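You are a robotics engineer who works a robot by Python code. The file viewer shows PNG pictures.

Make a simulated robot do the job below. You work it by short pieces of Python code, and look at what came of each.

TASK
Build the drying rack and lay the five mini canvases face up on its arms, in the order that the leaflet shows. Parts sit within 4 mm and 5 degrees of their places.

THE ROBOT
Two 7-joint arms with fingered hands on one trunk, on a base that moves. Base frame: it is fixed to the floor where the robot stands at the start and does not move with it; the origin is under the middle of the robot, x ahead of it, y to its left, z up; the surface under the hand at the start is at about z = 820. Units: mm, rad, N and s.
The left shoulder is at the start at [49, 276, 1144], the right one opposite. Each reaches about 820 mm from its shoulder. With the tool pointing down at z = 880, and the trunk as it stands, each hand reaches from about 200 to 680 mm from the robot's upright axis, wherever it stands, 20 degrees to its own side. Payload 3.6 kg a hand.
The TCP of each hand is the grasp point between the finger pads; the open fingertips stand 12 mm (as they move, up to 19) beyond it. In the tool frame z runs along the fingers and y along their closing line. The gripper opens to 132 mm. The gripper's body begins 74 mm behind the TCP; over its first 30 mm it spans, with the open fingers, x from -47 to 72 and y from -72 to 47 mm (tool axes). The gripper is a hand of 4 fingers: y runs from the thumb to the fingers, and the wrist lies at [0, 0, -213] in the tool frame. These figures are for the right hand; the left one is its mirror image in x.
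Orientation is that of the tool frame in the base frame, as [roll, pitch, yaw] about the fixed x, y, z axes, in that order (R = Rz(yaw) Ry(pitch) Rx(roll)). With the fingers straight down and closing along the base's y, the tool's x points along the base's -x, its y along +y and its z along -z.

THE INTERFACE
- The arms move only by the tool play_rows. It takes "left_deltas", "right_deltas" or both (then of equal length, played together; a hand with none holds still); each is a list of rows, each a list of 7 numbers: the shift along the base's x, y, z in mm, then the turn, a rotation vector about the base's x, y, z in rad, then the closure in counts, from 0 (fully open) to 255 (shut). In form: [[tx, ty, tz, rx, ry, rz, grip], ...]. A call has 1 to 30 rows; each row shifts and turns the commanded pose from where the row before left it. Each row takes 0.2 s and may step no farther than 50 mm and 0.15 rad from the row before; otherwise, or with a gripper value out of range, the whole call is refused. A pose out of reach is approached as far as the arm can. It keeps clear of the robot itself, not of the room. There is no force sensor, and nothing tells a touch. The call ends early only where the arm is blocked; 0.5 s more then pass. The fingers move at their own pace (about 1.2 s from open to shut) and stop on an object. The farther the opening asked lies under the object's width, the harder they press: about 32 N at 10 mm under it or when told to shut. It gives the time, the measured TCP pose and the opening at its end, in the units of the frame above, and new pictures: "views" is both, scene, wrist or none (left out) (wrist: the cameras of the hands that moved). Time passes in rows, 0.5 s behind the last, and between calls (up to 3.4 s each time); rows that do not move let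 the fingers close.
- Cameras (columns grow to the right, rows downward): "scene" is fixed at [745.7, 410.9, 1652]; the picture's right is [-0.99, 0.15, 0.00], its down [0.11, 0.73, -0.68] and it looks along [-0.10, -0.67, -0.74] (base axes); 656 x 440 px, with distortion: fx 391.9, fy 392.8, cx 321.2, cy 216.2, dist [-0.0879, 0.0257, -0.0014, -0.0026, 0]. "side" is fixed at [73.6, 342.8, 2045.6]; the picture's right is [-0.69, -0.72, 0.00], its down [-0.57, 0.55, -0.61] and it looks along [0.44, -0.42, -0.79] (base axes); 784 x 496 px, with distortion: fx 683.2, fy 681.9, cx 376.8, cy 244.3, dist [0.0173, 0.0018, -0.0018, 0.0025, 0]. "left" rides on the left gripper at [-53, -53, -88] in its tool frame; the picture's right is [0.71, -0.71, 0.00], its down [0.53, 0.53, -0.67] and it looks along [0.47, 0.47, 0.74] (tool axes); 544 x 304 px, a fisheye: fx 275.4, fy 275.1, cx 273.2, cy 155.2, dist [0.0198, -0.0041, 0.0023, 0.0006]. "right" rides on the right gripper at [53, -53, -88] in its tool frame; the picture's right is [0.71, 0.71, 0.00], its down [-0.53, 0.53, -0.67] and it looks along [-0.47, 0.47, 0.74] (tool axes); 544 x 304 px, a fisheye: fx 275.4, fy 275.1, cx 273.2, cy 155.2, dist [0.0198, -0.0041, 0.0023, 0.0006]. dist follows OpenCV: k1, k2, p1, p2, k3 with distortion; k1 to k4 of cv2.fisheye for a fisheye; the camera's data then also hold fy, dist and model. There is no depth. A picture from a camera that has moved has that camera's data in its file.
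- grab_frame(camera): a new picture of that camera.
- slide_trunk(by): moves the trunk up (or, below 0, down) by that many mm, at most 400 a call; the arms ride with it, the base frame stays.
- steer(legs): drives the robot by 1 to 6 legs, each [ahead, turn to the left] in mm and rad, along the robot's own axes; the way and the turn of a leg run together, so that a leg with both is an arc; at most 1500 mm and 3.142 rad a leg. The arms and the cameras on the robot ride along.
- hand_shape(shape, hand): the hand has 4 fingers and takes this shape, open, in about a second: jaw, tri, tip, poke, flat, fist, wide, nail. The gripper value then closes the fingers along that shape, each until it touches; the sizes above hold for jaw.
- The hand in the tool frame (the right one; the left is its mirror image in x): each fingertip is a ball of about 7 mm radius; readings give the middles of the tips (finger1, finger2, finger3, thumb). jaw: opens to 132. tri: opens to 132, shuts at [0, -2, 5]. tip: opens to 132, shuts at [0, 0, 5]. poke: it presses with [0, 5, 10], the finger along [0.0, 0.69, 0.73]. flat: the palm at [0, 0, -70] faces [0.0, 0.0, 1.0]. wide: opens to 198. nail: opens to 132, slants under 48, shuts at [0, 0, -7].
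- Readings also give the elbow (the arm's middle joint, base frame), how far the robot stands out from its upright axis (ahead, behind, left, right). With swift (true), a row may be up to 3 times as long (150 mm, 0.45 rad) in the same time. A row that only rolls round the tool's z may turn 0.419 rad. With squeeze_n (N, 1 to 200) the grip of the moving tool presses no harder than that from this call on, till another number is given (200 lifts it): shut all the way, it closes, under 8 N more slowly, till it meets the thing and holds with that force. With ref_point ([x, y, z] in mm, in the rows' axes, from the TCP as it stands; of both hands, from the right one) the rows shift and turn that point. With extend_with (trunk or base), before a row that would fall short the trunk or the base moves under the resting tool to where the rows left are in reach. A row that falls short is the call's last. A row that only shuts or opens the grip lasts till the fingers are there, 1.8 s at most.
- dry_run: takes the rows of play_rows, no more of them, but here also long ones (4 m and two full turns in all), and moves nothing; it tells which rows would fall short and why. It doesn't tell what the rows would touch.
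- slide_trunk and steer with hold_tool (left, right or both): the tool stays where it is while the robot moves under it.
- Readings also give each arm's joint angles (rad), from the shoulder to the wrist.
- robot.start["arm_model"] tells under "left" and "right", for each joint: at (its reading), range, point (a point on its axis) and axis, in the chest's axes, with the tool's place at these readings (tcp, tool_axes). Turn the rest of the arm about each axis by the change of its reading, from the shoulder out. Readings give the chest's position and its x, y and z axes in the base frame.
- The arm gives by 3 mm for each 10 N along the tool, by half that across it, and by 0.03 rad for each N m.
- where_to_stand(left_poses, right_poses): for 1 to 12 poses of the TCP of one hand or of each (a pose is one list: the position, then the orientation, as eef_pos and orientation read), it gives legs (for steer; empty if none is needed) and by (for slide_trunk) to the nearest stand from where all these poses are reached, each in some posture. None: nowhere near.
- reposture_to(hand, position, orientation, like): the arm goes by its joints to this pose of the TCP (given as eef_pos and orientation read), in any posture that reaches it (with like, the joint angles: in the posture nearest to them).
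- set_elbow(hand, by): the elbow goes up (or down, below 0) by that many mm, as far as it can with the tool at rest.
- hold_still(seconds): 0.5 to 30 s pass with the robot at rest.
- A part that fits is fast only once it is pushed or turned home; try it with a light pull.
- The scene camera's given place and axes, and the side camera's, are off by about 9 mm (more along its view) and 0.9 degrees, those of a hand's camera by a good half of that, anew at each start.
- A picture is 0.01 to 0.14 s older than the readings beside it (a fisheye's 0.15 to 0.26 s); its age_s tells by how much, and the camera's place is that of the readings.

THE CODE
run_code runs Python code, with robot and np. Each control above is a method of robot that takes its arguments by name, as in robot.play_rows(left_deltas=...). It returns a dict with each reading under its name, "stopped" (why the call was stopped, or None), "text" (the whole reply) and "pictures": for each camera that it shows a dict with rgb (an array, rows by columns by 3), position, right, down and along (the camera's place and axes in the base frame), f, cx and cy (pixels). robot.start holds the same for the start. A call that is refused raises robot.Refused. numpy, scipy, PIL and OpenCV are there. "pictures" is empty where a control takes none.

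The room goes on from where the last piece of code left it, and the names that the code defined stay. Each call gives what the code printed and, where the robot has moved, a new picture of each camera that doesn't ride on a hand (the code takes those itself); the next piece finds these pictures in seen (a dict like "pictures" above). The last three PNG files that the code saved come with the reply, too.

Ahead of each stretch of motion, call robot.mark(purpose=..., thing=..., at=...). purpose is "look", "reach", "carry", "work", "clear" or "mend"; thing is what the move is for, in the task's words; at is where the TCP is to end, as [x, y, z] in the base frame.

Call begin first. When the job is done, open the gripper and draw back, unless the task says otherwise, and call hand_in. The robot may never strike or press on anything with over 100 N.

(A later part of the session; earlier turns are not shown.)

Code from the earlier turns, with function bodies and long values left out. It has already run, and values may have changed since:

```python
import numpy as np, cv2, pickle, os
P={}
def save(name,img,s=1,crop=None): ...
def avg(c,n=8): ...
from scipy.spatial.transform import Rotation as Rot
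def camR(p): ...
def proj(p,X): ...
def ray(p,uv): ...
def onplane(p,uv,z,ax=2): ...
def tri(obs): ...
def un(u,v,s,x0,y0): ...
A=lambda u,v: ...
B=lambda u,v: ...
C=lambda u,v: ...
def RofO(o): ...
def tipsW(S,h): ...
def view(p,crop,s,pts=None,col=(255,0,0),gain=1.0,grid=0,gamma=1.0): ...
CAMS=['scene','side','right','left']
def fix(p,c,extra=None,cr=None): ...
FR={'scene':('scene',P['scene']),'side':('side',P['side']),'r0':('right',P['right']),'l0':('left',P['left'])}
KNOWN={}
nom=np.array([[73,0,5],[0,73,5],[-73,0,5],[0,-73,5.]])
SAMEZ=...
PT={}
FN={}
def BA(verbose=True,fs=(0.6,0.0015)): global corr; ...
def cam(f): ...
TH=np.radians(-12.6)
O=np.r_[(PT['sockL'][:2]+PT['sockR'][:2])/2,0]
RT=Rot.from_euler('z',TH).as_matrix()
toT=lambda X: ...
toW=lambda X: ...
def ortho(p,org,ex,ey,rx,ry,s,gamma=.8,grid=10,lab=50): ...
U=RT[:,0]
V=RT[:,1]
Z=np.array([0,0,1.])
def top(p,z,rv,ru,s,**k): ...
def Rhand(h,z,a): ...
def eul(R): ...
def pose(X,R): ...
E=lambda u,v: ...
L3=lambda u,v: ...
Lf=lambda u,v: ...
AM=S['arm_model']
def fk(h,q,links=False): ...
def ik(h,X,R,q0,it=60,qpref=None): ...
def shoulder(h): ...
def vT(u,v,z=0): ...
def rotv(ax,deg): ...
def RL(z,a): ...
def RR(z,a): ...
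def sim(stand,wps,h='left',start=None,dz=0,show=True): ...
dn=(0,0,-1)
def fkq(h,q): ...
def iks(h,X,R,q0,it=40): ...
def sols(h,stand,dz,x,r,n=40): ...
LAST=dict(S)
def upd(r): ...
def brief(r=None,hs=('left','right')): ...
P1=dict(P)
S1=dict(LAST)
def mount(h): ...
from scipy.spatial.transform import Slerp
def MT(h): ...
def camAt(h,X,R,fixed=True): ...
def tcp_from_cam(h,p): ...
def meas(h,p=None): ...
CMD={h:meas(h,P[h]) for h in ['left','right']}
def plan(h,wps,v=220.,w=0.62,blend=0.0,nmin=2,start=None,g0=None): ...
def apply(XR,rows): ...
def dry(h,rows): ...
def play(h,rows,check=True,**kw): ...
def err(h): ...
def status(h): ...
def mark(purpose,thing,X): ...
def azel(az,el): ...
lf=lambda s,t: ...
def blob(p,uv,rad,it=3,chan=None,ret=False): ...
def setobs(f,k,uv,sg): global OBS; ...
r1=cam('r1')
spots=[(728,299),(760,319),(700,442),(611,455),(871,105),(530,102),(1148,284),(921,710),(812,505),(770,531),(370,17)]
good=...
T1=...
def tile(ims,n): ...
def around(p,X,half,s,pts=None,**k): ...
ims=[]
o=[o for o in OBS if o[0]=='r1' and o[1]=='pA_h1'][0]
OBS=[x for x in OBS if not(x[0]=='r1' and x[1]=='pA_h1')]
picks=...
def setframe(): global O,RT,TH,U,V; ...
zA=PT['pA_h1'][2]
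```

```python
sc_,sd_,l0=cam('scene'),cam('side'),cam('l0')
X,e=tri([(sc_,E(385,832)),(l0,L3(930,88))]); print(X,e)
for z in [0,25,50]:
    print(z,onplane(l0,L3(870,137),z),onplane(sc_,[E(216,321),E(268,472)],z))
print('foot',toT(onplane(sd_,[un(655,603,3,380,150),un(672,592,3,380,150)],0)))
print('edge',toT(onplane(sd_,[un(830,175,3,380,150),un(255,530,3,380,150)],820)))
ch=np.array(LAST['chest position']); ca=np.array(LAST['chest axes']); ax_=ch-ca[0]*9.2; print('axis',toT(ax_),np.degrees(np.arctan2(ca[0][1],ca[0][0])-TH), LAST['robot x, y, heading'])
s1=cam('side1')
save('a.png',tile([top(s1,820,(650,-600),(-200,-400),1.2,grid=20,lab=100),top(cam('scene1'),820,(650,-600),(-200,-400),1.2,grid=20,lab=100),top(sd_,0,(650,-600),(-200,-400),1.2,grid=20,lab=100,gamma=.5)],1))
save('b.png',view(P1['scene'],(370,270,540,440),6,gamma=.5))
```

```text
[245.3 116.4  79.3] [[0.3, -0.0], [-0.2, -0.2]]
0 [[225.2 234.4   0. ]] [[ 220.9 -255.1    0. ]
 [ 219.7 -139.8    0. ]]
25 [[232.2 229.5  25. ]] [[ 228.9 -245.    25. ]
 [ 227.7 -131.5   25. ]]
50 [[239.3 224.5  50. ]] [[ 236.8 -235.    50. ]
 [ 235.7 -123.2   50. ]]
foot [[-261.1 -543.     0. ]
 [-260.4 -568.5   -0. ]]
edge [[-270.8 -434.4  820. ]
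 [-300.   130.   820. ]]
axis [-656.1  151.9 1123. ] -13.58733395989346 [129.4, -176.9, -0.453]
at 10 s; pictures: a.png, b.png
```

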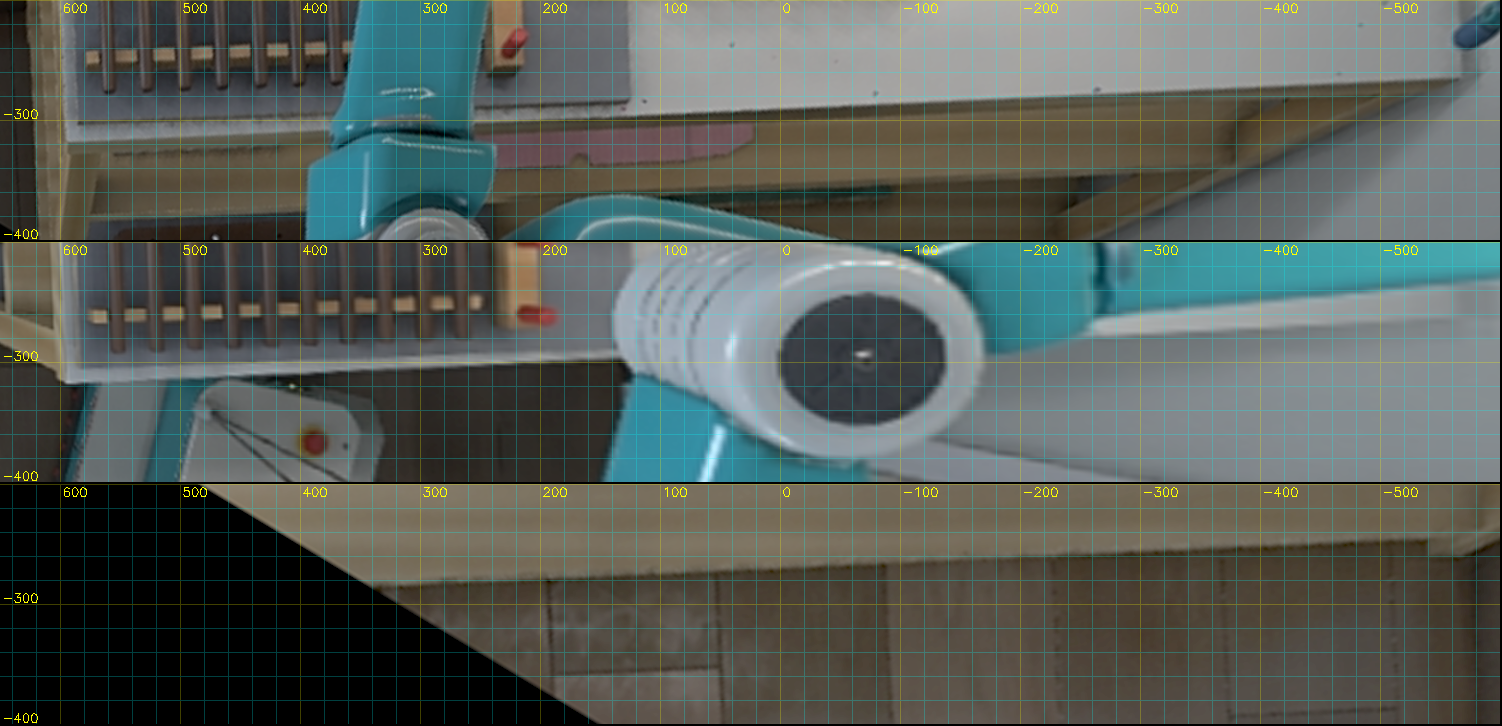

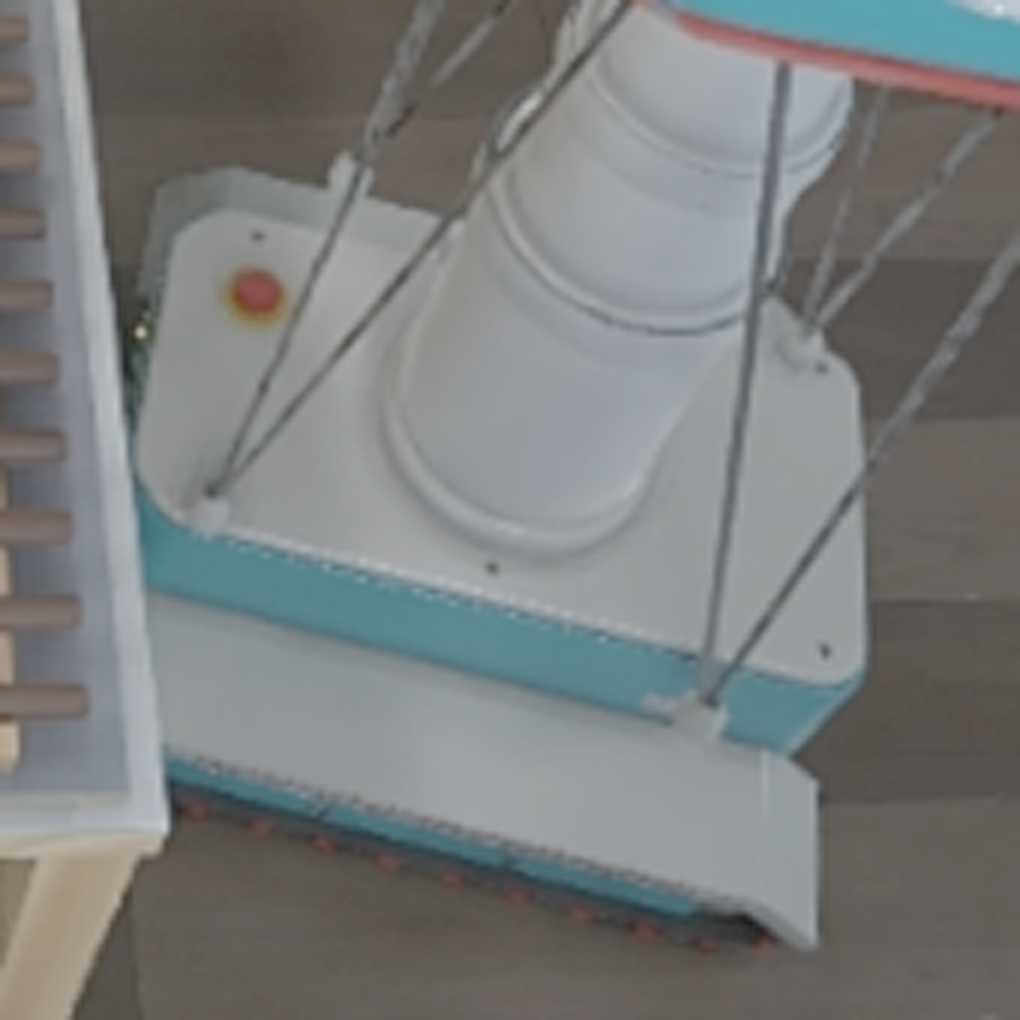

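```python
def axisT():
    ch=np.array(LAST['chest position']); ca=np.array(LAST['chest axes']); a=toT(ch-ca[0]*9.2); return (a[0],a[1],np.degrees(np.arctan2(ca[0][1],ca[0][0])-TH)),ch[2]-1123.2
zo=azel(40,-12); Ro=RR(zo,azel(-50,0)); Xo=toW([-235,-255,1050])
p=camAt('right',Xo,Ro); print('cam',toT(p['position']),'tips',toT(Xo+nom@Ro.T).round().tolist())
print(proj(p,toW([[0,-45,890],[0,45,890],[0,-45,1200],[0,45,1200],[-167,-45,925],[-167,45,1125],[-167,-45,1125]])).round().tolist())
rows=plan('right',[(toW([-100,-400,960]),Slerp([0,1],Rot.from_matrix([CMD['right'][1],Ro]))(.35).as_matrix()),(Xo,Ro)],blend=.4)
print(len(rows),dry('right',rows))
for st,dz in [((-656,152,-13.6),0),((-656,152,-42),0),((-656,152,-42),150)]:
    o=sols('right',st,dz,toT(Xo),Ro,30); print(st,dz,len(o),*[f'{m:.2f} {np.round(q,1).tolist()} {np.round(el)} |' for m,q,el in o[:4]])
```

```text
cam [-252.2 -372.1 1073.2] tips [[-206.0, -298.0, 998.0], [-273.0, -219.0, 998.0], [-256.0, -205.0, 1099.0], [-190.0, -285.0, 1099.0]]
[[333.0, 9.0], [317.0, 39.0], [126.0, 28.0], [143.0, 56.0], [338.0, 112.0], [193.0, 145.0], [182.0, 131.0]]
12 every row is in reach
(-656, 152, -13.6) 0 28 0.60 [0.3, 1.0, 0.1, 1.9, -1.3, 0.9, 0.1] [-657. -402.  972.] | 0.60 [0.3, 1.2, -0.1, 1.9, -1.1, 0.7, 0.0] [-671. -423. 1015.] | 0.59 [0.3, 1.3, -0.2, 1.9, -0.9, 0.6, -0.1] [-677. -434. 1050.] | 0.59 [0.4, 1.3, -0.2, 1.9, -0.9, 0.6, -0.1] [-678. -437. 1060.] |
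(-656, 152, -42) 0 26 1.21 [1.4, 0.8, -1.4, 1.3, -0.1, 0.6, -0.7] [-681. -374. 1132.] | 1.20 [1.4, 0.8, -1.3, 1.3, -0.2, 0.6, -0.7] [-682. -374. 1130.] | 1.20 [1.4, 0.8, -1.3, 1.3, -0.2, 0.6, -0.7] [-682. -374. 1124.] | 1.19 [1.4, 0.8, -1.3, 1.3, -0.3, 0.7, -0.7] [-683. -374. 1120.] |
(-656, 152, -42) 150 27 1.03 [1.2, 0.6, -1.5, 1.1, 0.1, 0.7, -1.1] [-660. -351. 1204.] | 1.03 [1.2, 0.6, -1.4, 1.1, 0.0, 0.7, -1.1] [-662. -351. 1200.] | 1.01 [1.2, 0.6, -1.3, 1.1, -0.2, 0.7, -1.0] [-667. -348. 1183.] | 1.01 [1.1, 0.6, -1.3, 1.1, -0.2, 0.7, -1.0] [-668. -347. 1180.] |
at 10 s; pictures: scene, side
```

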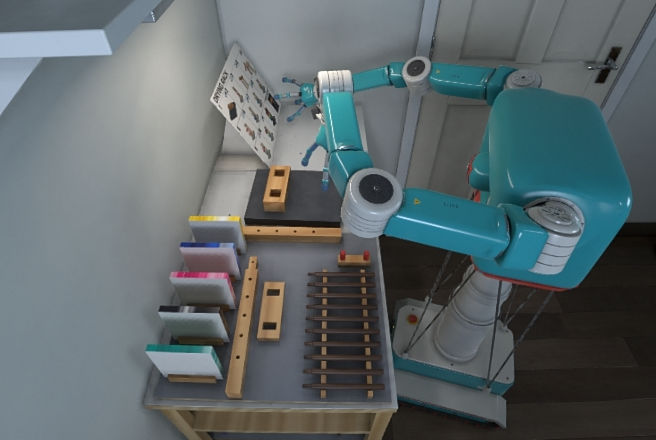

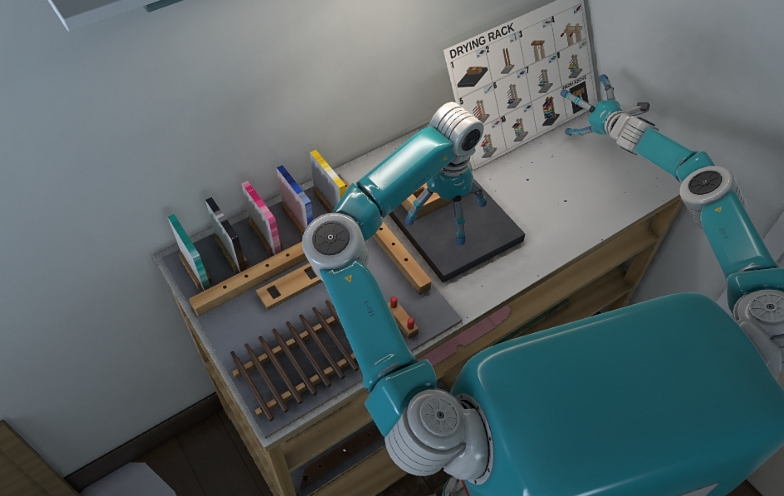

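```python
zo=azel(40,-12); Ro=RR(zo,azel(-50,0)); Xo=toW([-190,-255,1050])
rows=plan('right',[(toW([-80,-400,960]),Slerp([0,1],Rot.from_matrix([CMD['right'][1],Ro]))(.3).as_matrix()),(Xo,Ro)],blend=.4)
mark('clear','the leaflet',Xo)
play('right',rows); status('right')
mark('reach','the first post',CMD['left'][0])
r=upd(robot.steer(legs=[[0,np.radians(-28.6)]],hold_tool='both')); brief(); print(axisT())
r=upd(robot.slide_trunk(by=150,hold_tool='both')); brief(); print(axisT())
status('left'); status('right')
for c in CAMS: P[c]=avg(c)
P2=dict(P); S2=dict(LAST)
save('l.png',view(P['left'],(0,0,544,304),3,gamma=.8)); save('r.png',view(P['right'],(0,0,544,304),3,gamma=.8))
```

```text
t=13.8 right cmd [-190. -255. 1050.] meas-cmd [-1.3 -1.   1. ] mrad [-2.1 -4.2  0.2] w 131.8 q [1.53, 1.55, -1.79, 1.81, -2.55, -0.48, 1.8] elbow [-616.7 -429.1 1212.2]
t 19.1 stopped: None
left T [-165.4  103.7 1041.2] w 132.0 q [1.408, 1.239, -0.922, 2.033, -1.314, 1.787, 0.077] elbow [-107.6  379.6 1186.2]
right T [-189.8 -256.6 1051.6] w 131.8 q [1.689, 0.691, -1.848, 1.072, -2.656, -0.819, 2.063] elbow [-616.1 -326.1 1188.9]
((np.float64(-636.8587772861878), np.float64(171.6523814671488), np.float64(-42.19666393247505)), np.float64(-1.5))
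t 21.8 stopped: None
left T [-165.3  103.9 1041. ] w 132.0 q [1.121, 1.161, -1.096, 2.068, -1.644, 1.538, 0.059] elbow [-111.4  388.9 1268.2]
right T [-189.3 -256.4 1051.3] w 131.8 q [1.368, 0.435, -1.841, 0.689, -2.667, -0.963, 1.899] elbow [-591.1 -291.8 1223.6]
((np.float64(-642.9960980204706), np.float64(177.16337012543337), np.float64(-42.169239876310094)), np.float64(148.39999999999986))
t=21.8 left cmd [-164.9  105.3 1040.7] meas-cmd [-0.4 -0.9  0.3] mrad [-2.8  0.8  2.3] w 132.0 q [1.12, 1.16, -1.1, 2.07, -1.64, 1.54, 0.06] elbow [-111.4  388.9 1268.2]
t=21.8 right cmd [-190. -255. 1050.] meas-cmd [-0.  -1.5  1.1] mrad [4.1 0.5 3.2] w 131.8 q [1.37, 0.44, -1.84, 0.69, -2.67, -0.96, 1.9] elbow [-591.1 -291.8 1223.6]
at 22 s; pictures: scene, side, l.png, r.png
```

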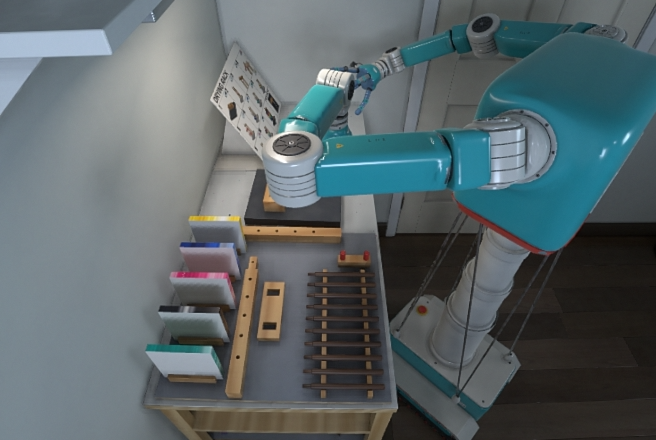

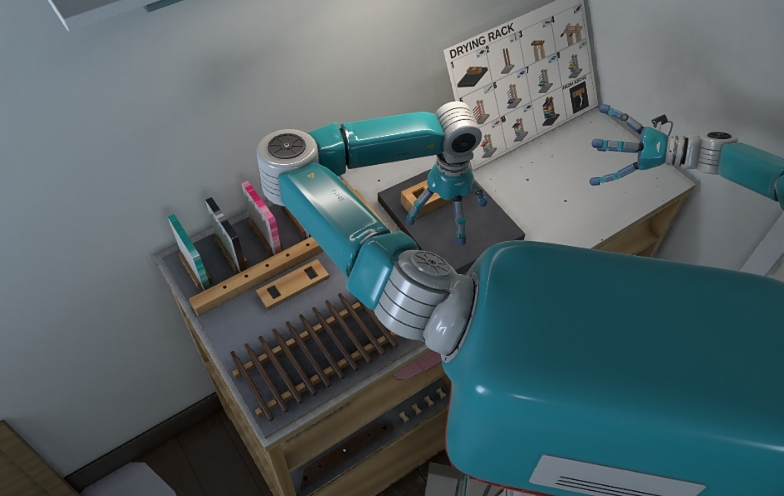

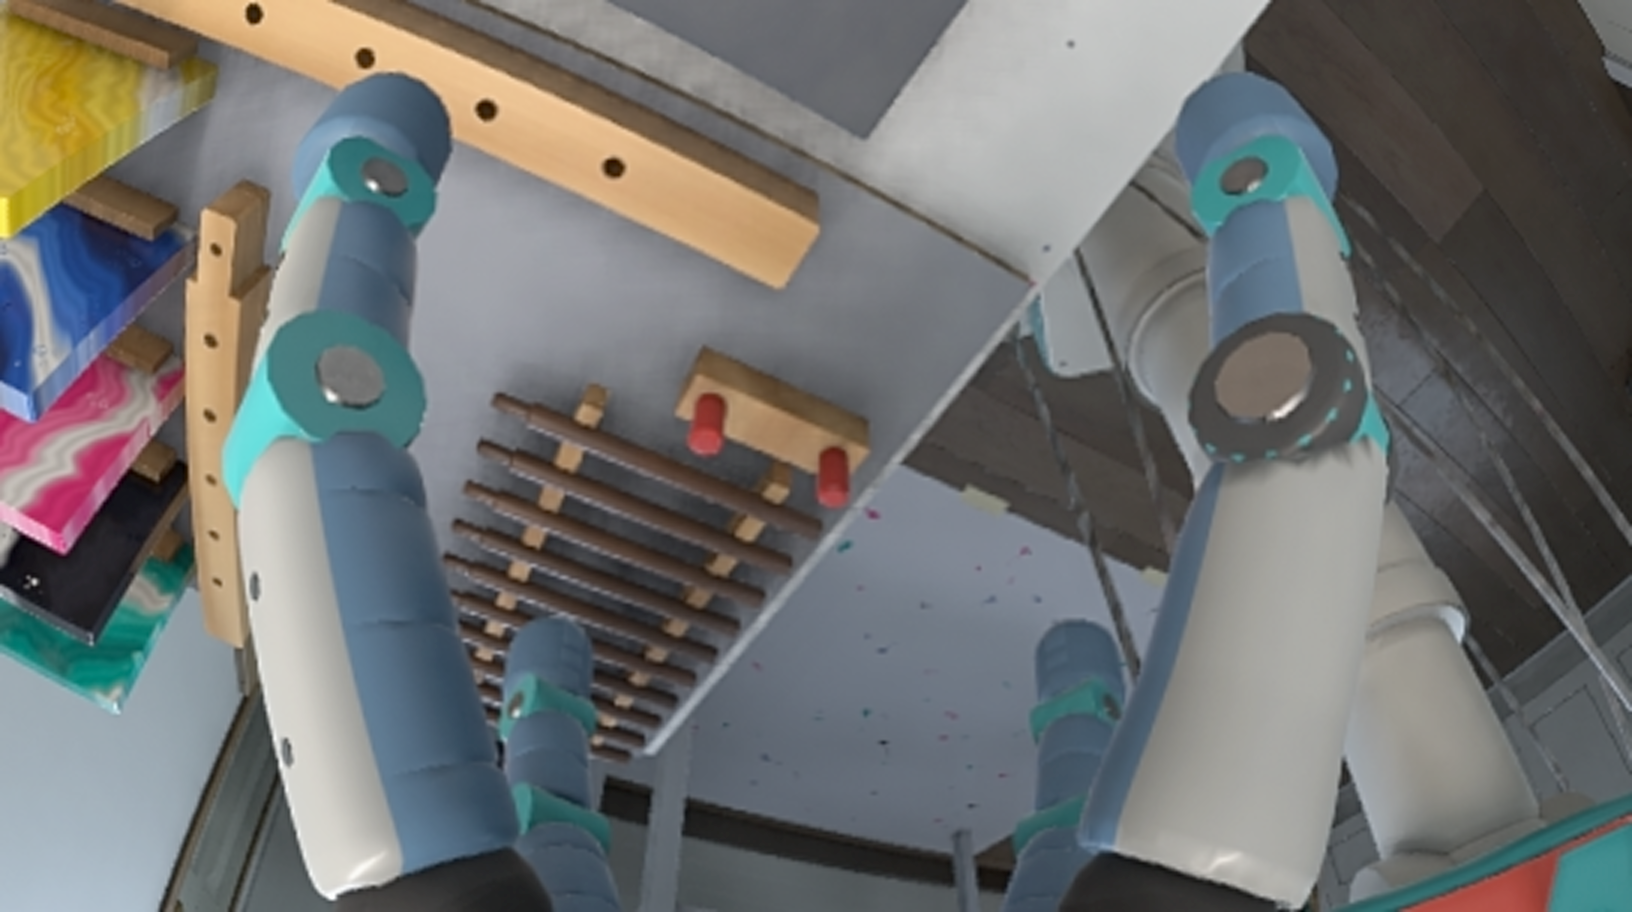

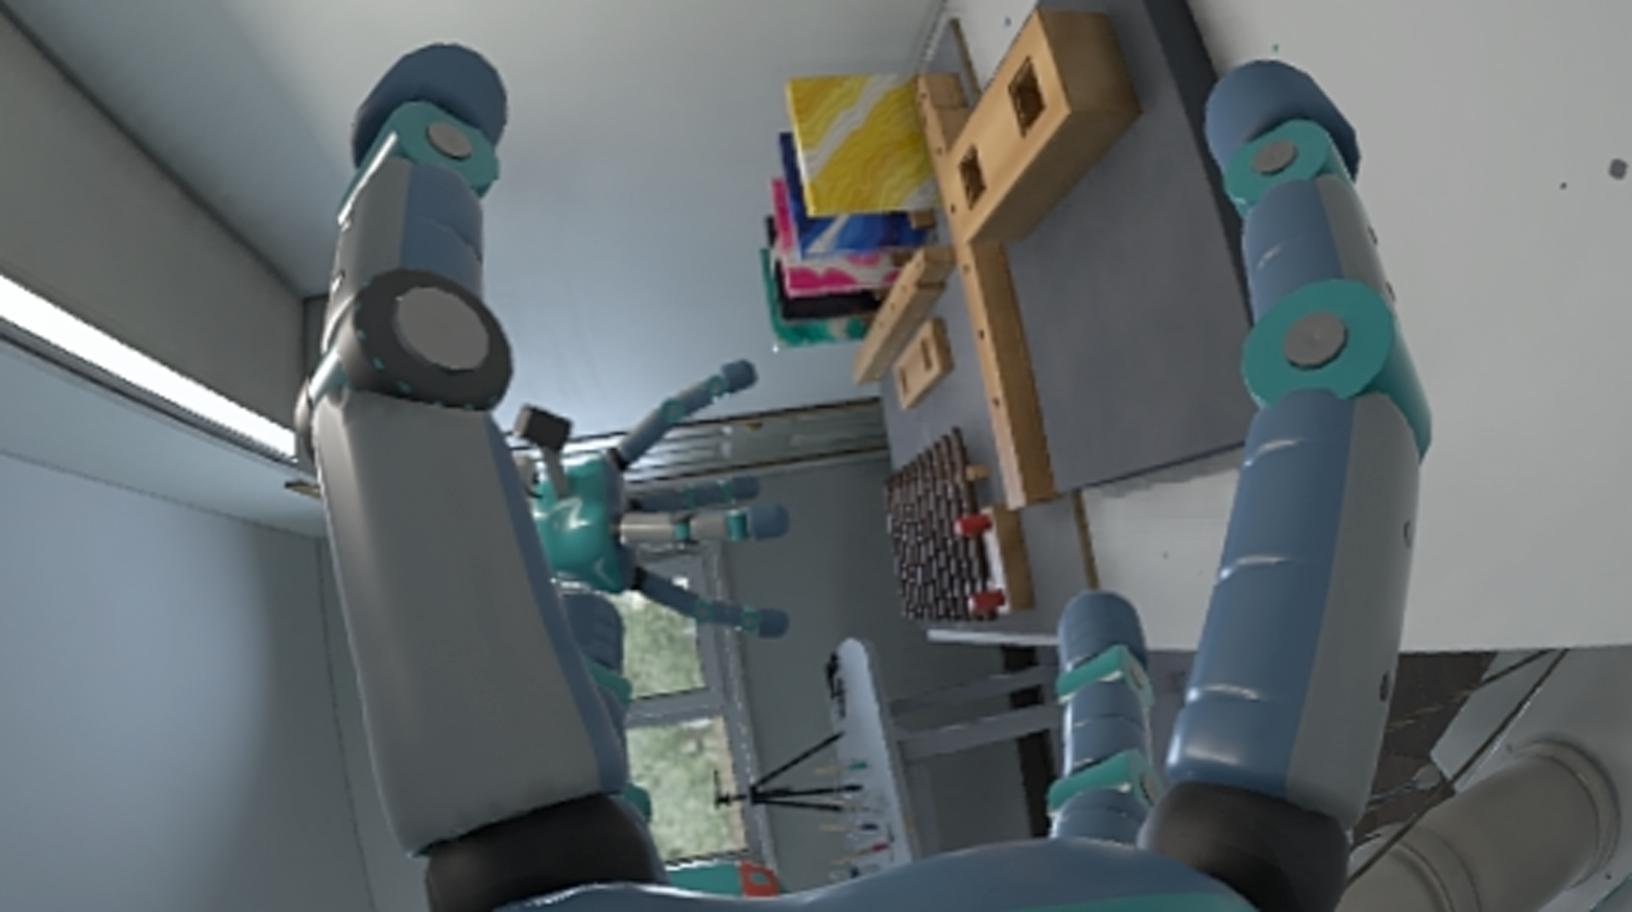

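```python
FR['r2']=('right',P2['right']); FR['l2']=('left',P2['left']); FR['side2']=('side',P2['side'])
r2=cam('r2'); l2=cam('l2')
for k in ['pA_h1','pA_h2','pA_h3','pA_h4','pB_h6','pB_h5','pB_h4','pB_h3','pB_h2','pB_h1']:
    q=proj(l2,PT[k])[0]; b=blob(P2['left'],q,6 if 'pA' in k else 3.5); setobs('l2',k,b,.15 if 'pA' in k else .25); print(k,np.round(b-q,2).tolist(),end=' ')
print()
for k in ['pA_h1','pA_h2','pA_h3','pA_h4','spot0','spot1','spot6','spot7','spot9','spot8']:
    if k not in PT: continue
    q=proj(r2,PT[k])[0]; b=blob(P2['right'],q,2.5 if k!='spot0' else 5,ret=True); print(k,q,None if b is None else (np.round(b[0]-q,2).tolist(),b[1]))
save('a.png',view(P2['right'],(240,0,420,210),6,proj(r2,[PT[k] for k in PT if not k.startswith(('left','right'))]),gamma=.7))
save('b.png',tile([view(P2['scene'],(0,0,200,100),4,gamma=.7),view(P2['side'],(0,0,200,100),4,gamma=.7)],1))
for a,b in [((110,55),(68,30)),((103,33),(60,24))]:
    X,e=tri([(cam('scene'),np.array(a,float)),(cam('side'),np.array(b,float))]); print(toT(X),e)
```

```text
pA_h1 [0.8, 0.47] pA_h2 [0.67, 0.32] pA_h3 [0.63, 0.25] Traceback (most recent call last):
  File "code25", line 5, in <module>
    q=proj(l2,PT[k])[0]; b=blob(P2['left'],q,6 if 'pA' in k else 3.5); setobs('l2',k,b,.15 if 'pA' in k else .25); print(k,np.round(b-q,2).tolist(),end=' ')
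                                                                                                                                    ~^~
TypeError: unsupported operand type(s) for -: 'NoneType' and 'float'
at 22 s; pictures: none, as the robot has not moved
```

```python
OBS=[o for o in OBS if np.shape(o[2])==(2,)]
for k in ['pB_h6','pB_h5','pB_h4','pB_h3','pB_h2','pB_h1']:
    q=proj(l2,PT[k])[0]; b=blob(P2['left'],q,3.5); setobs('l2',k,b,.25); print(k,np.round(b-q,2).tolist(),end=' ')
print()
for k in ['pA_h1','pA_h2','pA_h3','pA_h4','spot0','spot1','spot6','spot7','spot9','spot8']:
    if k not in PT: continue
    q=proj(r2,PT[k])[0]; b=blob(P2['right'],q,2.5 if k!='spot0' else 5,ret=True); print(k,q,None if b is None else (np.round(b[0]-q,2).tolist(),b[1]))
save('a.png',view(P2['right'],(240,0,420,210),6,proj(r2,[PT[k] for k in PT if not k.startswith(('left','right'))]),gamma=.7))
save('b.png',tile([view(P2['scene'],(0,0,200,100),4,gamma=.7),view(P2['side'],(0,0,200,100),4,gamma=.7)],1))
for a,b in [((110,55),(68,30)),((103,33),(60,24))]:
    X,e=tri([(cam('scene'),np.array(a,float)),(cam('side'),np.array(b,float))]); print(toT(X),e)
```

```text
pB_h6 [0.36, 0.24] pB_h5 [0.22, 0.25] pB_h4 [0.21, 0.21] pB_h3 [0.08, 0.1] pB_h2 [0.13, 0.12] pB_h1 [0.15, 0.08] 
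pA_h1 [331.4 134.6] ([0.19, -1.0], np.float32(0.54581165))
pA_h2 [326.7 112.1] ([-0.02, -1.06], np.float32(0.5982578))
pA_h3 [322.   90.5] ([-0.48, -1.22], np.float32(0.36821228))
pA_h4 [317.3  70.1] ([-0.12, -0.9], np.float32(0.5946316))
spot0 [538.2  57.1] ([0.69, -1.16], np.float32(0.595258))
spot6 [436.6 212. ] ([0.84, 2.77], np.float32(0.059440553))
spot7 [335.6   7.7] ([-0.12, -0.92], np.float32(0.39193982))
spot9 [419.6 -11.5] None
spot8 [424.6  16.6] ([0.17, -1.09], np.float32(0.3867811))
[ -19.7  606.6 1540.4] [[-0.8, -0.9], [0.3, 0.6]]
[ -25.3  612.6 1556.3] [[1.2, 1.3], [-0.4, -0.8]]
at 22 s; pictures: a.png, b.png
```

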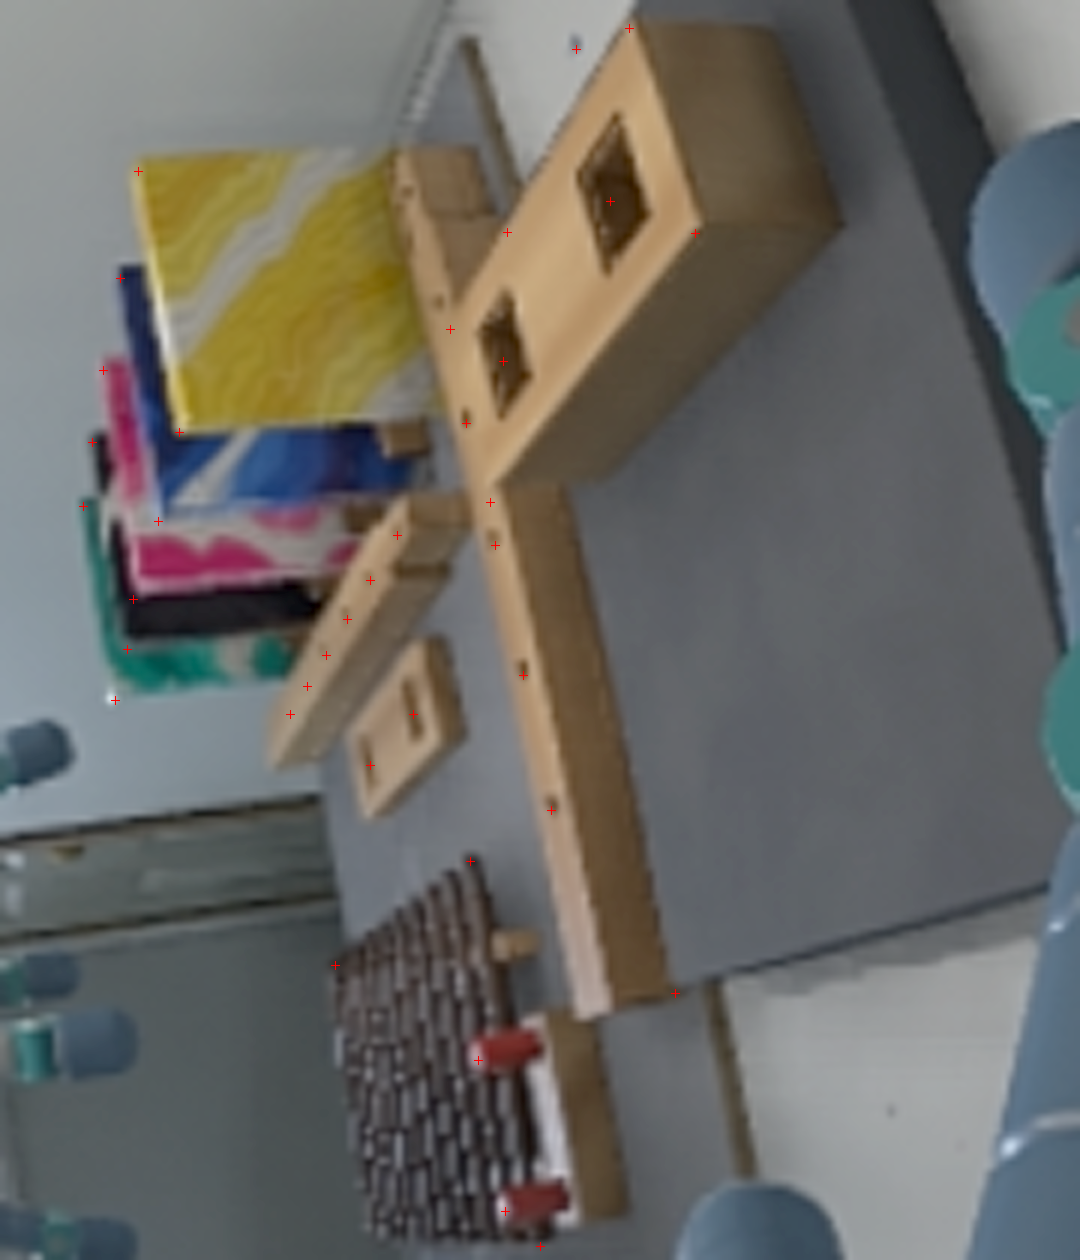

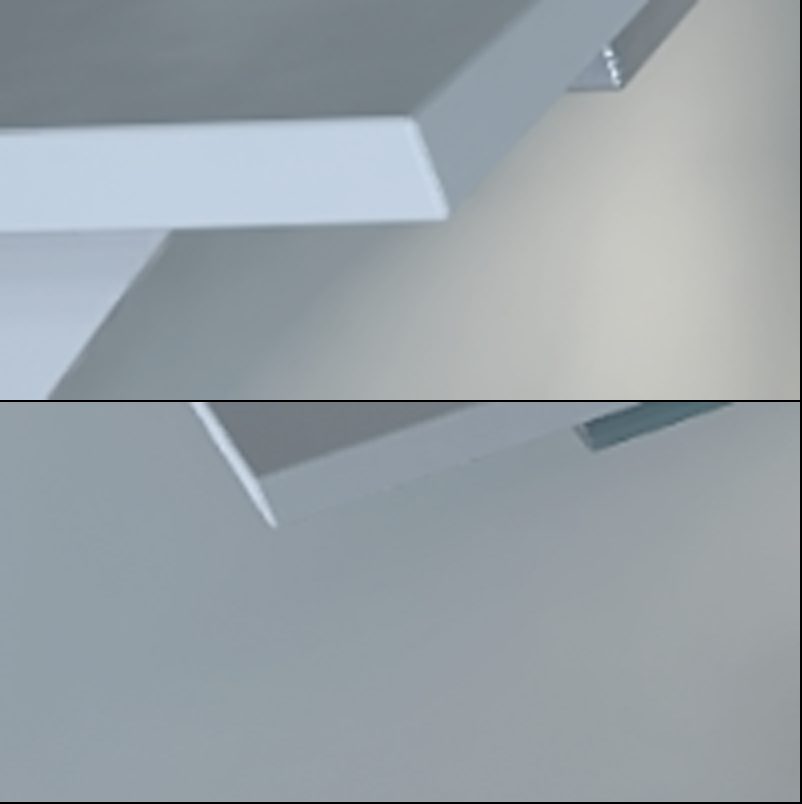

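```python
for k in ['pA_h1','pA_h2','pA_h4','spot0','spot7','spot8']:
    q=proj(r2,PT[k])[0]; setobs('r2',k,blob(P2['right'],q,2.5 if k!='spot0' else 5),.25)
A6=lambda u,v:un(u,v,6,240,0)
for k,uv in {'sockR':(613,194),'sockL':(504,354),'blk_nr':(697,224),'blk_fr':(632,21)}.items(): setobs('r2',k,A6(*uv),.4)
T2=np.array([np.array(S2['left_eef_pos'])+n*[-1,1,1]@RofO(S2['left_orientation']).T for n in nom])
print(proj(r2,T2))
for i in range(4):
    KNOWN[f'left2_t{i}']=(T2[i],1.0)
cands=[L3(742,374),L3(745,488),L3(773,521),L3(775,622)]
for i,q in enumerate(proj(r2,T2)):
    c=min(cands,key=lambda c:np.linalg.norm(c-q)); setobs('r2',f'left2_t{i}',c,.5)
BA(); setframe(); print(np.degrees(TH),O)
for k in PT:
    if k.startswith(('p','sock','spot0')): print(k,toT(PT[k]),end='; ')
def chest():
    return np.array(LAST['chest position']),np.array(LAST['chest axes']).T
def trace(h,wps,q0,start=None,n=10):
    cp,cR=chest(); X,R=CMD[h] if start is None else start; q=np.array(q0,float); lo,hi=np.array(AM[h]['range']).T
    for name,x,r in wps:
        rv=Rot.from_matrix(r@R.T).as_rotvec(); mm=9
        for s in np.linspace(0,1,n+1)[1:]:
            q,ep,er=ik(h,cR.T@(X+(x-X)*s-cp),cR.T@Rot.from_rotvec(rv*s).as_matrix()@R,q); mm=min(mm,np.minimum(q-lo,hi-q).min())
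        el=toT(cR@fkq(h,q)[2][3]+cp); print(f'{name:8s}',np.round(q,2).tolist(),'err',round(ep,1),round(er,2),'minmargin',round(mm,2),'elbow',el); X,R=x,r
    return q
print()
Rh=RL((1,0,0),(0,0,1)); Rb=RL((.23,0,-1),(0,-1,0))
seq=[('preA',toW([-91,159,920]),RL(dn,(1,0,0))),('A',toW([-91,159,849]),RL(dn,(1,0,0))),('up',toW([-91,130,960]),RL(dn,(1,0,0))),('overR',toW([-5,-45,1010]),Rh),('inR',toW([-5,-45,950]),Rh),('back',toW([-60,-45,960]),Rh),
 ('mid',toW([-40,250,1050]),RL((1,0,-1),(0,-1,1))),('preB',toW([5,500,920]),Rb),('B',toW([20,500,849]),Rb),('upB',toW([-40,450,1020]),Rb),('overL',toW([-5,45,1010]),RL((1,0,-.23),(0,0,1))),('inL',toW([-5,45,950]),RL((1,0,-.23),(0,0,1)))]
q=np.array(LAST['left_joint angles']); trace('left',seq,q); qf=q+[0,0,0,0,np.pi,0,-np.pi]; qf[5]*=-1; print(qf); trace('left',seq,qf)
print(dry('left',plan('left',[(x,r) for n,x,r in seq[:6]])))
```

```text
[[247.2 125.6]
 [249.1 162.4]
 [257.9 207.1]
 [257.1 173.9]]
scene [-2.6 -0.9  1. ] [18.1  3.9 10.6] sd [1.6 1.4 1.5 1.4 1.6 1.3]
side [-4.  -6.2  1.6] [-10.4  -3.8  -1.4] sd [1.9 2.  1.6 1.5 1.4 0.9]
right [-4.6 -0.6 -4.4] [-5.3  8.2 -1.7] sd [0.7 0.6 0.7 1.3 1.5 1.6]
left [ 2.  -4.  -3.7] [ 7.8  1.1 -1.7] sd [0.7 0.7 0.8 2.6 2.3 2.2]
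rms 0.3362736204953398
-12.451329155291 [ 738. -468.    0.]
pA_h1 [-116.8  158.9  858.7]; pA_h2 [-66.9 160.1 858.8]; pA_h3 [-17.  161.1 858.7]; pA_h4 [ 32.8 162.4 858.7]; pB_h1 [ 19.4 519.5 858.6]; pB_h2 [ 21.4 469.8 858.6]; pB_h3 [ 23.4 419.9 858.6]; pB_h4 [ 25.7 370.2 858.6]; pB_h5 [ 27.7 320.4 858.7]; pB_h6 [ 30.  268.9 858.8]; pin1 [-196.7  239.   875.2]; pin2 [-256.1  236.4  875.1]; pnk_f [178.7 385.5 955. ]; pnk_n [ 51.1 381.3 958.9]; sockL [  0.   44.8 889.6]; sockR [ -0.  -44.8 889.4]; spot0 [-143.7 -268.8  819.7]; 
preA     [0.84, 1.2, -1.14, 1.83, -1.83, 1.3, 0.76] err 0.0 0.0 minmargin 0.46 elbow [-126.   433.6 1217.5]
A        [0.77, 1.09, -1.19, 1.68, -1.93, 1.19, 0.73] err 0.0 0.0 minmargin 0.7 elbow [-133.4  420.3 1179.1]
up       [0.94, 1.16, -1.11, 1.82, -1.77, 1.39, 0.79] err 0.0 0.0 minmargin 0.61 elbow [-119.   412.6 1229. ]
overR    [1.36, 0.37, -2.02, 1.22, -2.84, 1.78, 1.59] err 0.0 0.0 minmargin 0.02 elbow [-185.   160.8 1210.9]
inR      [1.24, 0.23, -2.09, 0.97, -2.84, 1.68, 1.64] err 0.0 0.0 minmargin 0.02 elbow [-215.   151.3 1162.7]
back     [1.28, 0.22, -2.06, 1.15, -2.82, 1.86, 1.66] err 0.0 0.0 minmargin 0.02 elbow [-217.1  143.6 1172.4]
mid      [1.97, 1.44, -2.55, 2.4, -2.59, 1.23, 0.65] err 0.0 0.0 minmargin 0.02 elbow [-147.8  440.9 1413.9]
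preB     [1.57, 1.86, -2.55, 1.7, -1.51, 0.41, -1.57] err 0.0 0.0 minmargin 0.02 elbow [-202.2  562.3 1360.8]
B        [1.2, 1.59, -2.42, 1.5, -1.19, 0.18, -1.73] err 0.0 0.0 minmargin 0.02 elbow [-154.8  513.7 1316.2]
upB      [1.76, 2.22, -2.25, 2.07, -1.76, 0.98, -1.42] err 0.0 0.0 minmargin 0.02 elbow [-282.7  623.7 1352.4]
overL    [1.47, 0.67, -2.09, 1.71, -2.71, 1.75, 1.73] err 0.0 0.0 minmargin 0.02 elbow [-136.   223.1 1272.7]
inL      [1.35, 0.57, -2.12, 1.54, -2.76, 1.71, 1.78] err 0.0 0.0 minmargin 0.11 elbow [-148.   212.1 1225.1]
[ 1.1  1.2 -1.1  2.1  1.5 -1.5 -3.1]
preA     [0.89, 1.21, -1.2, 1.83, 1.33, -1.26, -2.37] err 0.0 0.0 minmargin 0.02 elbow [-123.6  431.1 1226.4]
A        [0.81, 1.1, -1.26, 1.68, 1.24, -1.15, -2.4] err 0.0 0.0 minmargin 0.6 elbow [-129.9  417.  1187.4]
up       [0.98, 1.18, -1.17, 1.82, 1.39, -1.36, -2.35] err 0.0 0.0 minmargin 0.61 elbow [-117.2  410.8 1238.3]
overR    [1.2, 0.42, -1.74, 1.23, 0.01, -1.81, -1.74] err 0.0 0.0 minmargin 0.19 elbow [-177.8  189.8 1174.6]
inR      [1.1, 0.29, -1.78, 0.97, -0.03, -1.7, -1.67] err 0.0 0.0 minmargin 0.2 elbow [-209.3  179.  1133.3]
back     [1.11, 0.29, -1.77, 1.16, -0.02, -1.89, -1.69] err 0.0 0.0 minmargin 0.12 elbow [-209.8  176.2 1135.9]
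mid      [1.5, 1.6, -1.97, 2.42, 0.57, -1.37, -2.72] err 0.0 0.0 minmargin 0.08 elbow [-149.2  488.6 1359.2]
preB     [0.66, 1.89, -1.58, 1.74, 1.59, -0.47, -2.98] err 1.2 1.69 minmargin 0.02 elbow [-210.5  574.7 1351.9]
B        [0.54, 1.68, -1.54, 1.53, 1.57, -0.39, -2.98] err 1.4 1.69 minmargin 0.02 elbow [-184.7  559.4 1293.4]
upB      [0.61, 2.15, -1.3, 2.09, 1.57, -0.67, -2.98] err 0.8 1.52 minmargin 0.02 elbow [-259.2  583.8 1418.6]
overL    [-1.13, 2.55, 0.75, 1.93, 0.65, -1.72, -0.9] err 303.3 0.85 minmargin 0.02 elbow [-166.1  391.6 1418.6]
inL      [-1.13, 2.55, 0.68, 1.9, 0.68, -1.75, -0.62] err 364.0 1.09 minmargin 0.02 elbow [-165.6  393.  1417.2]
every row is in reach
at 22 s; pictures: scene, side
```

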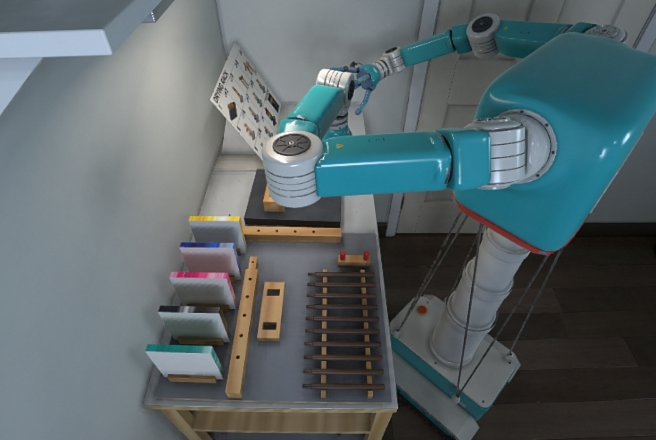

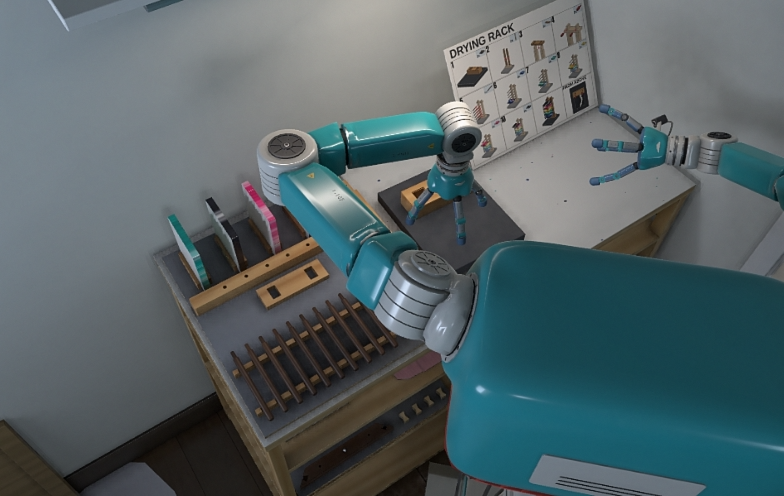

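```python
def g_for_gap(gap):   # diagonal grasp: clear width between the finger balls
    r=(gap/2+7)*2**.5; return float(np.clip(255*(1-2*(r-7)/132),0,255))
def go(h,wps,**k):
    kw={x:k.pop(x) for x in ['squeeze_n','check'] if x in k}
    return play(h,plan(h,wps,**k),**kw)
dA=PT['pA_h4']-PT['pA_h1']; dA[2]=0; dA/=np.linalg.norm(dA)
GA=(PT['pA_h1']+PT['pA_h2'])/2; GA[2]=849.0; RA=Rhand('left',-Z,dA)
CMD['left']=meas('left')
mark('reach','the first post',GA)
go('left',[(GA+Z*50,RA,g_for_gap(46))])
status('left'); print(LAST['left_fingertips'])
for c in CAMS: P[c]=avg(c)
P3=dict(P); S3=dict(LAST); FR['l3']=('left',P3['left']); l3=cam('l3')
save('l.png',view(P['left'],(0,0,544,304),3,proj(l3,[PT['pA_h1'],PT['pA_h2'],PT['pA_h3'],PT['pin1'],PT['pin2']]),gamma=.8)); save('r.png',view(P['right'],(170,60,380,230),6,gamma=.7))
```

```text
t=25.2 left cmd [-91.8 159.5 899. ] meas-cmd [1.2 0.1 0.4] mrad [ 5.9 -2.6  0. ] w 69.8 q [0.81, 1.17, -1.13, 1.8, -1.87, 1.29, 0.78] elbow [-126.8  431.1 1204. ]
[[-41.9, 0.2, 5.8], [0.5, 40.9, 6.5], [41.8, 0.2, 5.8], [-0.3, -42.9, 4.9]]
at 25 s; pictures: scene, side, l.png, r.png
```

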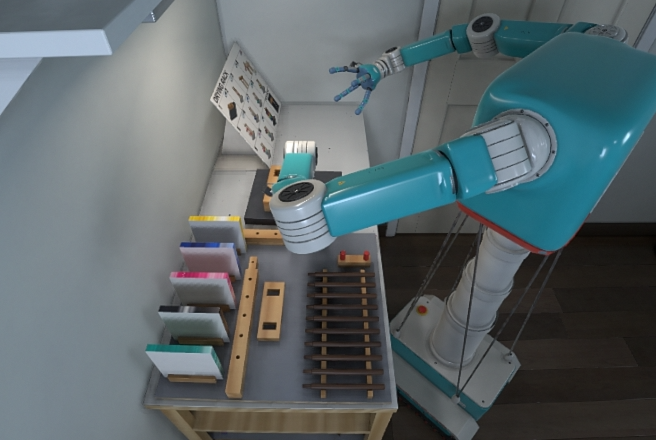

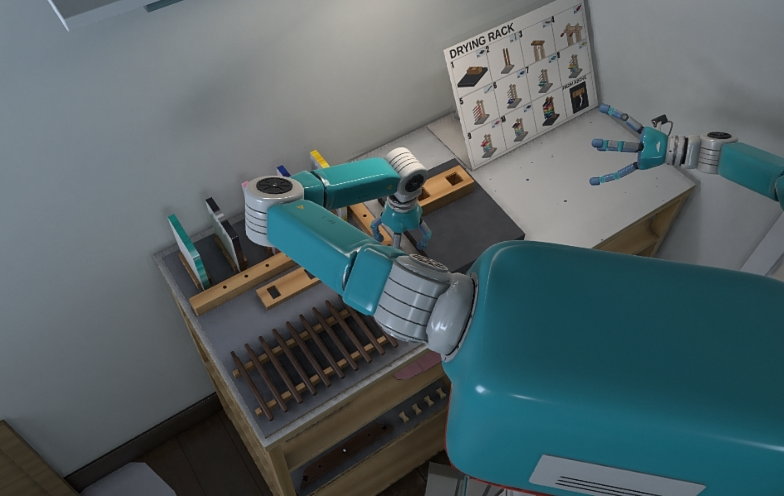

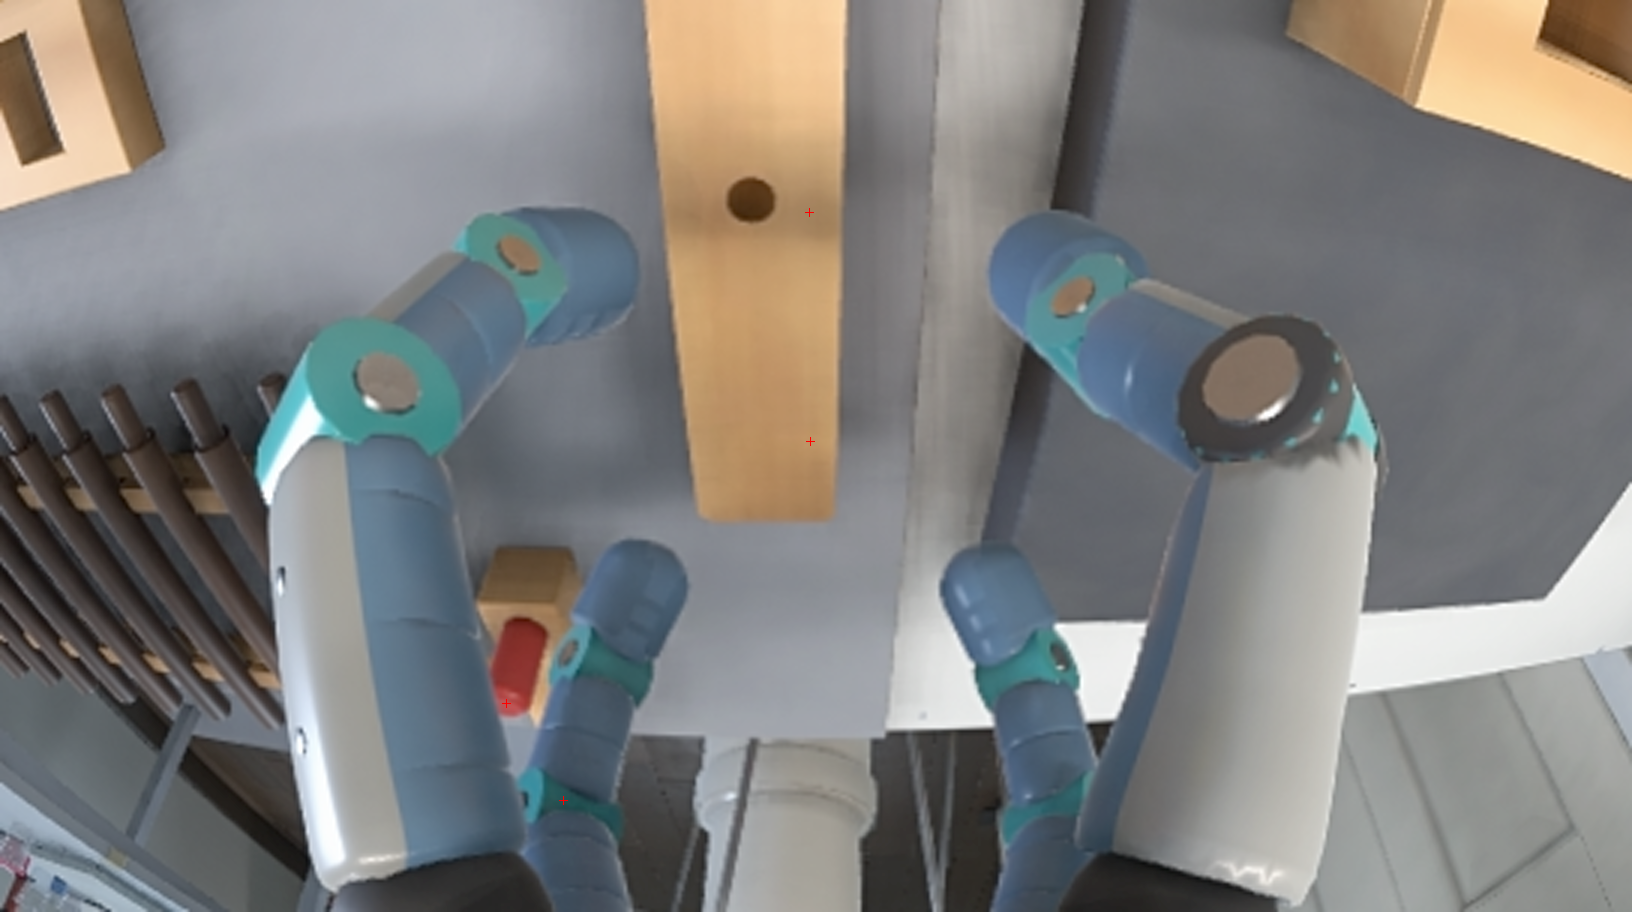

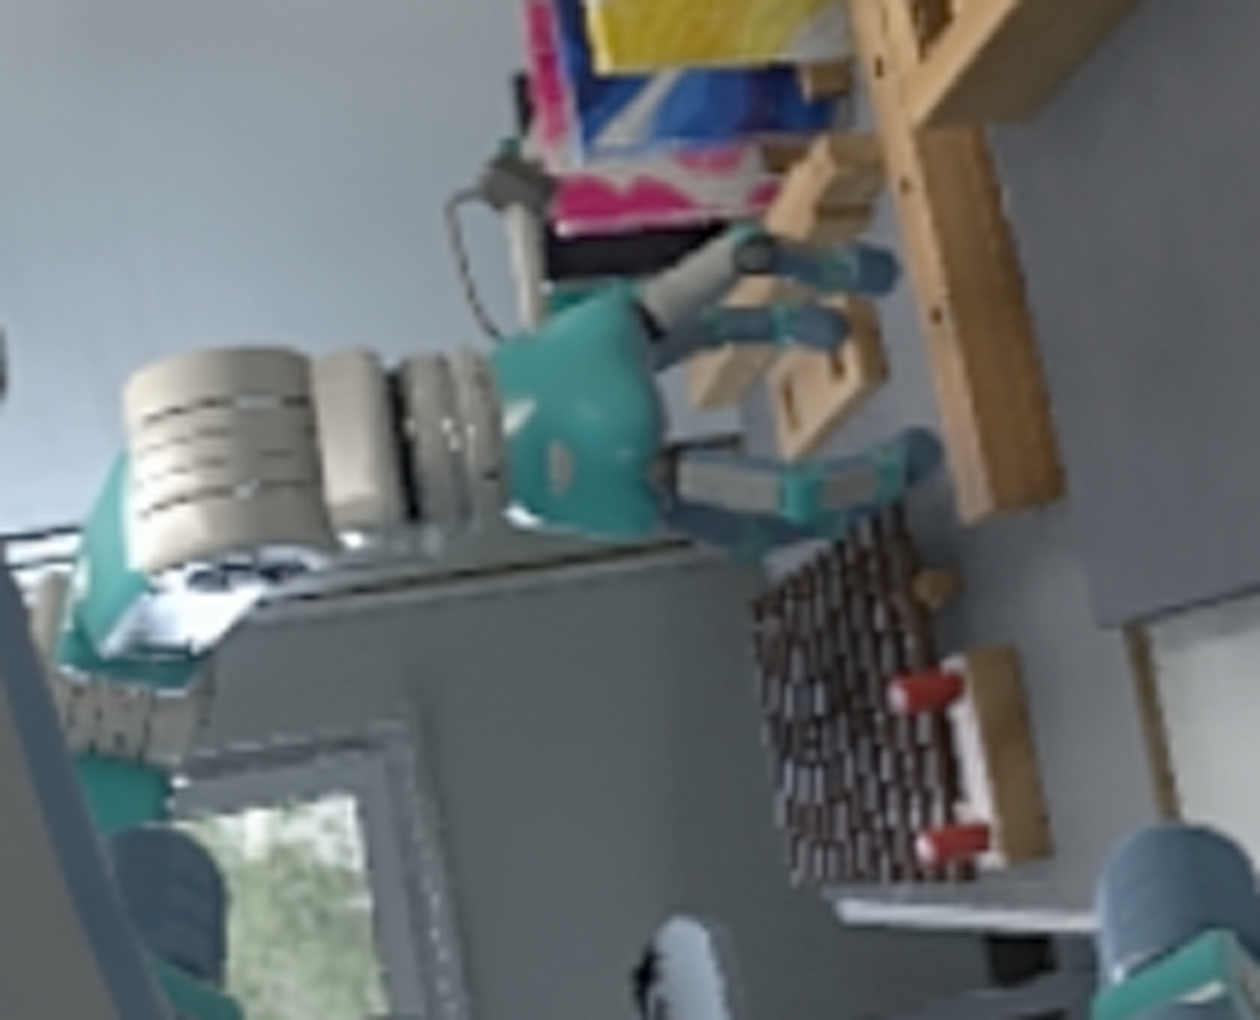

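```python
save('a.png',tile([view(P2['right'],(240,0,400,210),5,gamma=.7),view(P3['right'],(240,0,400,210),5,gamma=.7)],2))
save('b.png',tile([view(P2['side'],(150,130,540,400),2,gamma=.8),view(P3['side'],(150,130,540,400),2,gamma=.8),view(P2['scene'],(130,150,410,420),2,gamma=.8),view(P3['scene'],(130,150,410,420),2,gamma=.8)],2))
save('c.png',tile([top(l3,858.7,(230,90),(180,-200),3,gamma=.8),top(cam('side'),858.7,(230,90),(180,-200),3),top(fix(P3['side'],'side'),858.7,(230,90),(180,-200),3),top(fix(P3['scene'],'scene'),858.7,(230,90),(180,-200),3)],4))
print(P3['right']['position'],P2['right']['position'])
```

```text
[ 455.2 -783.5 1069.6] [ 454.7 -783.6 1068.8]
at 25 s; pictures: a.png, b.png, c.png
```

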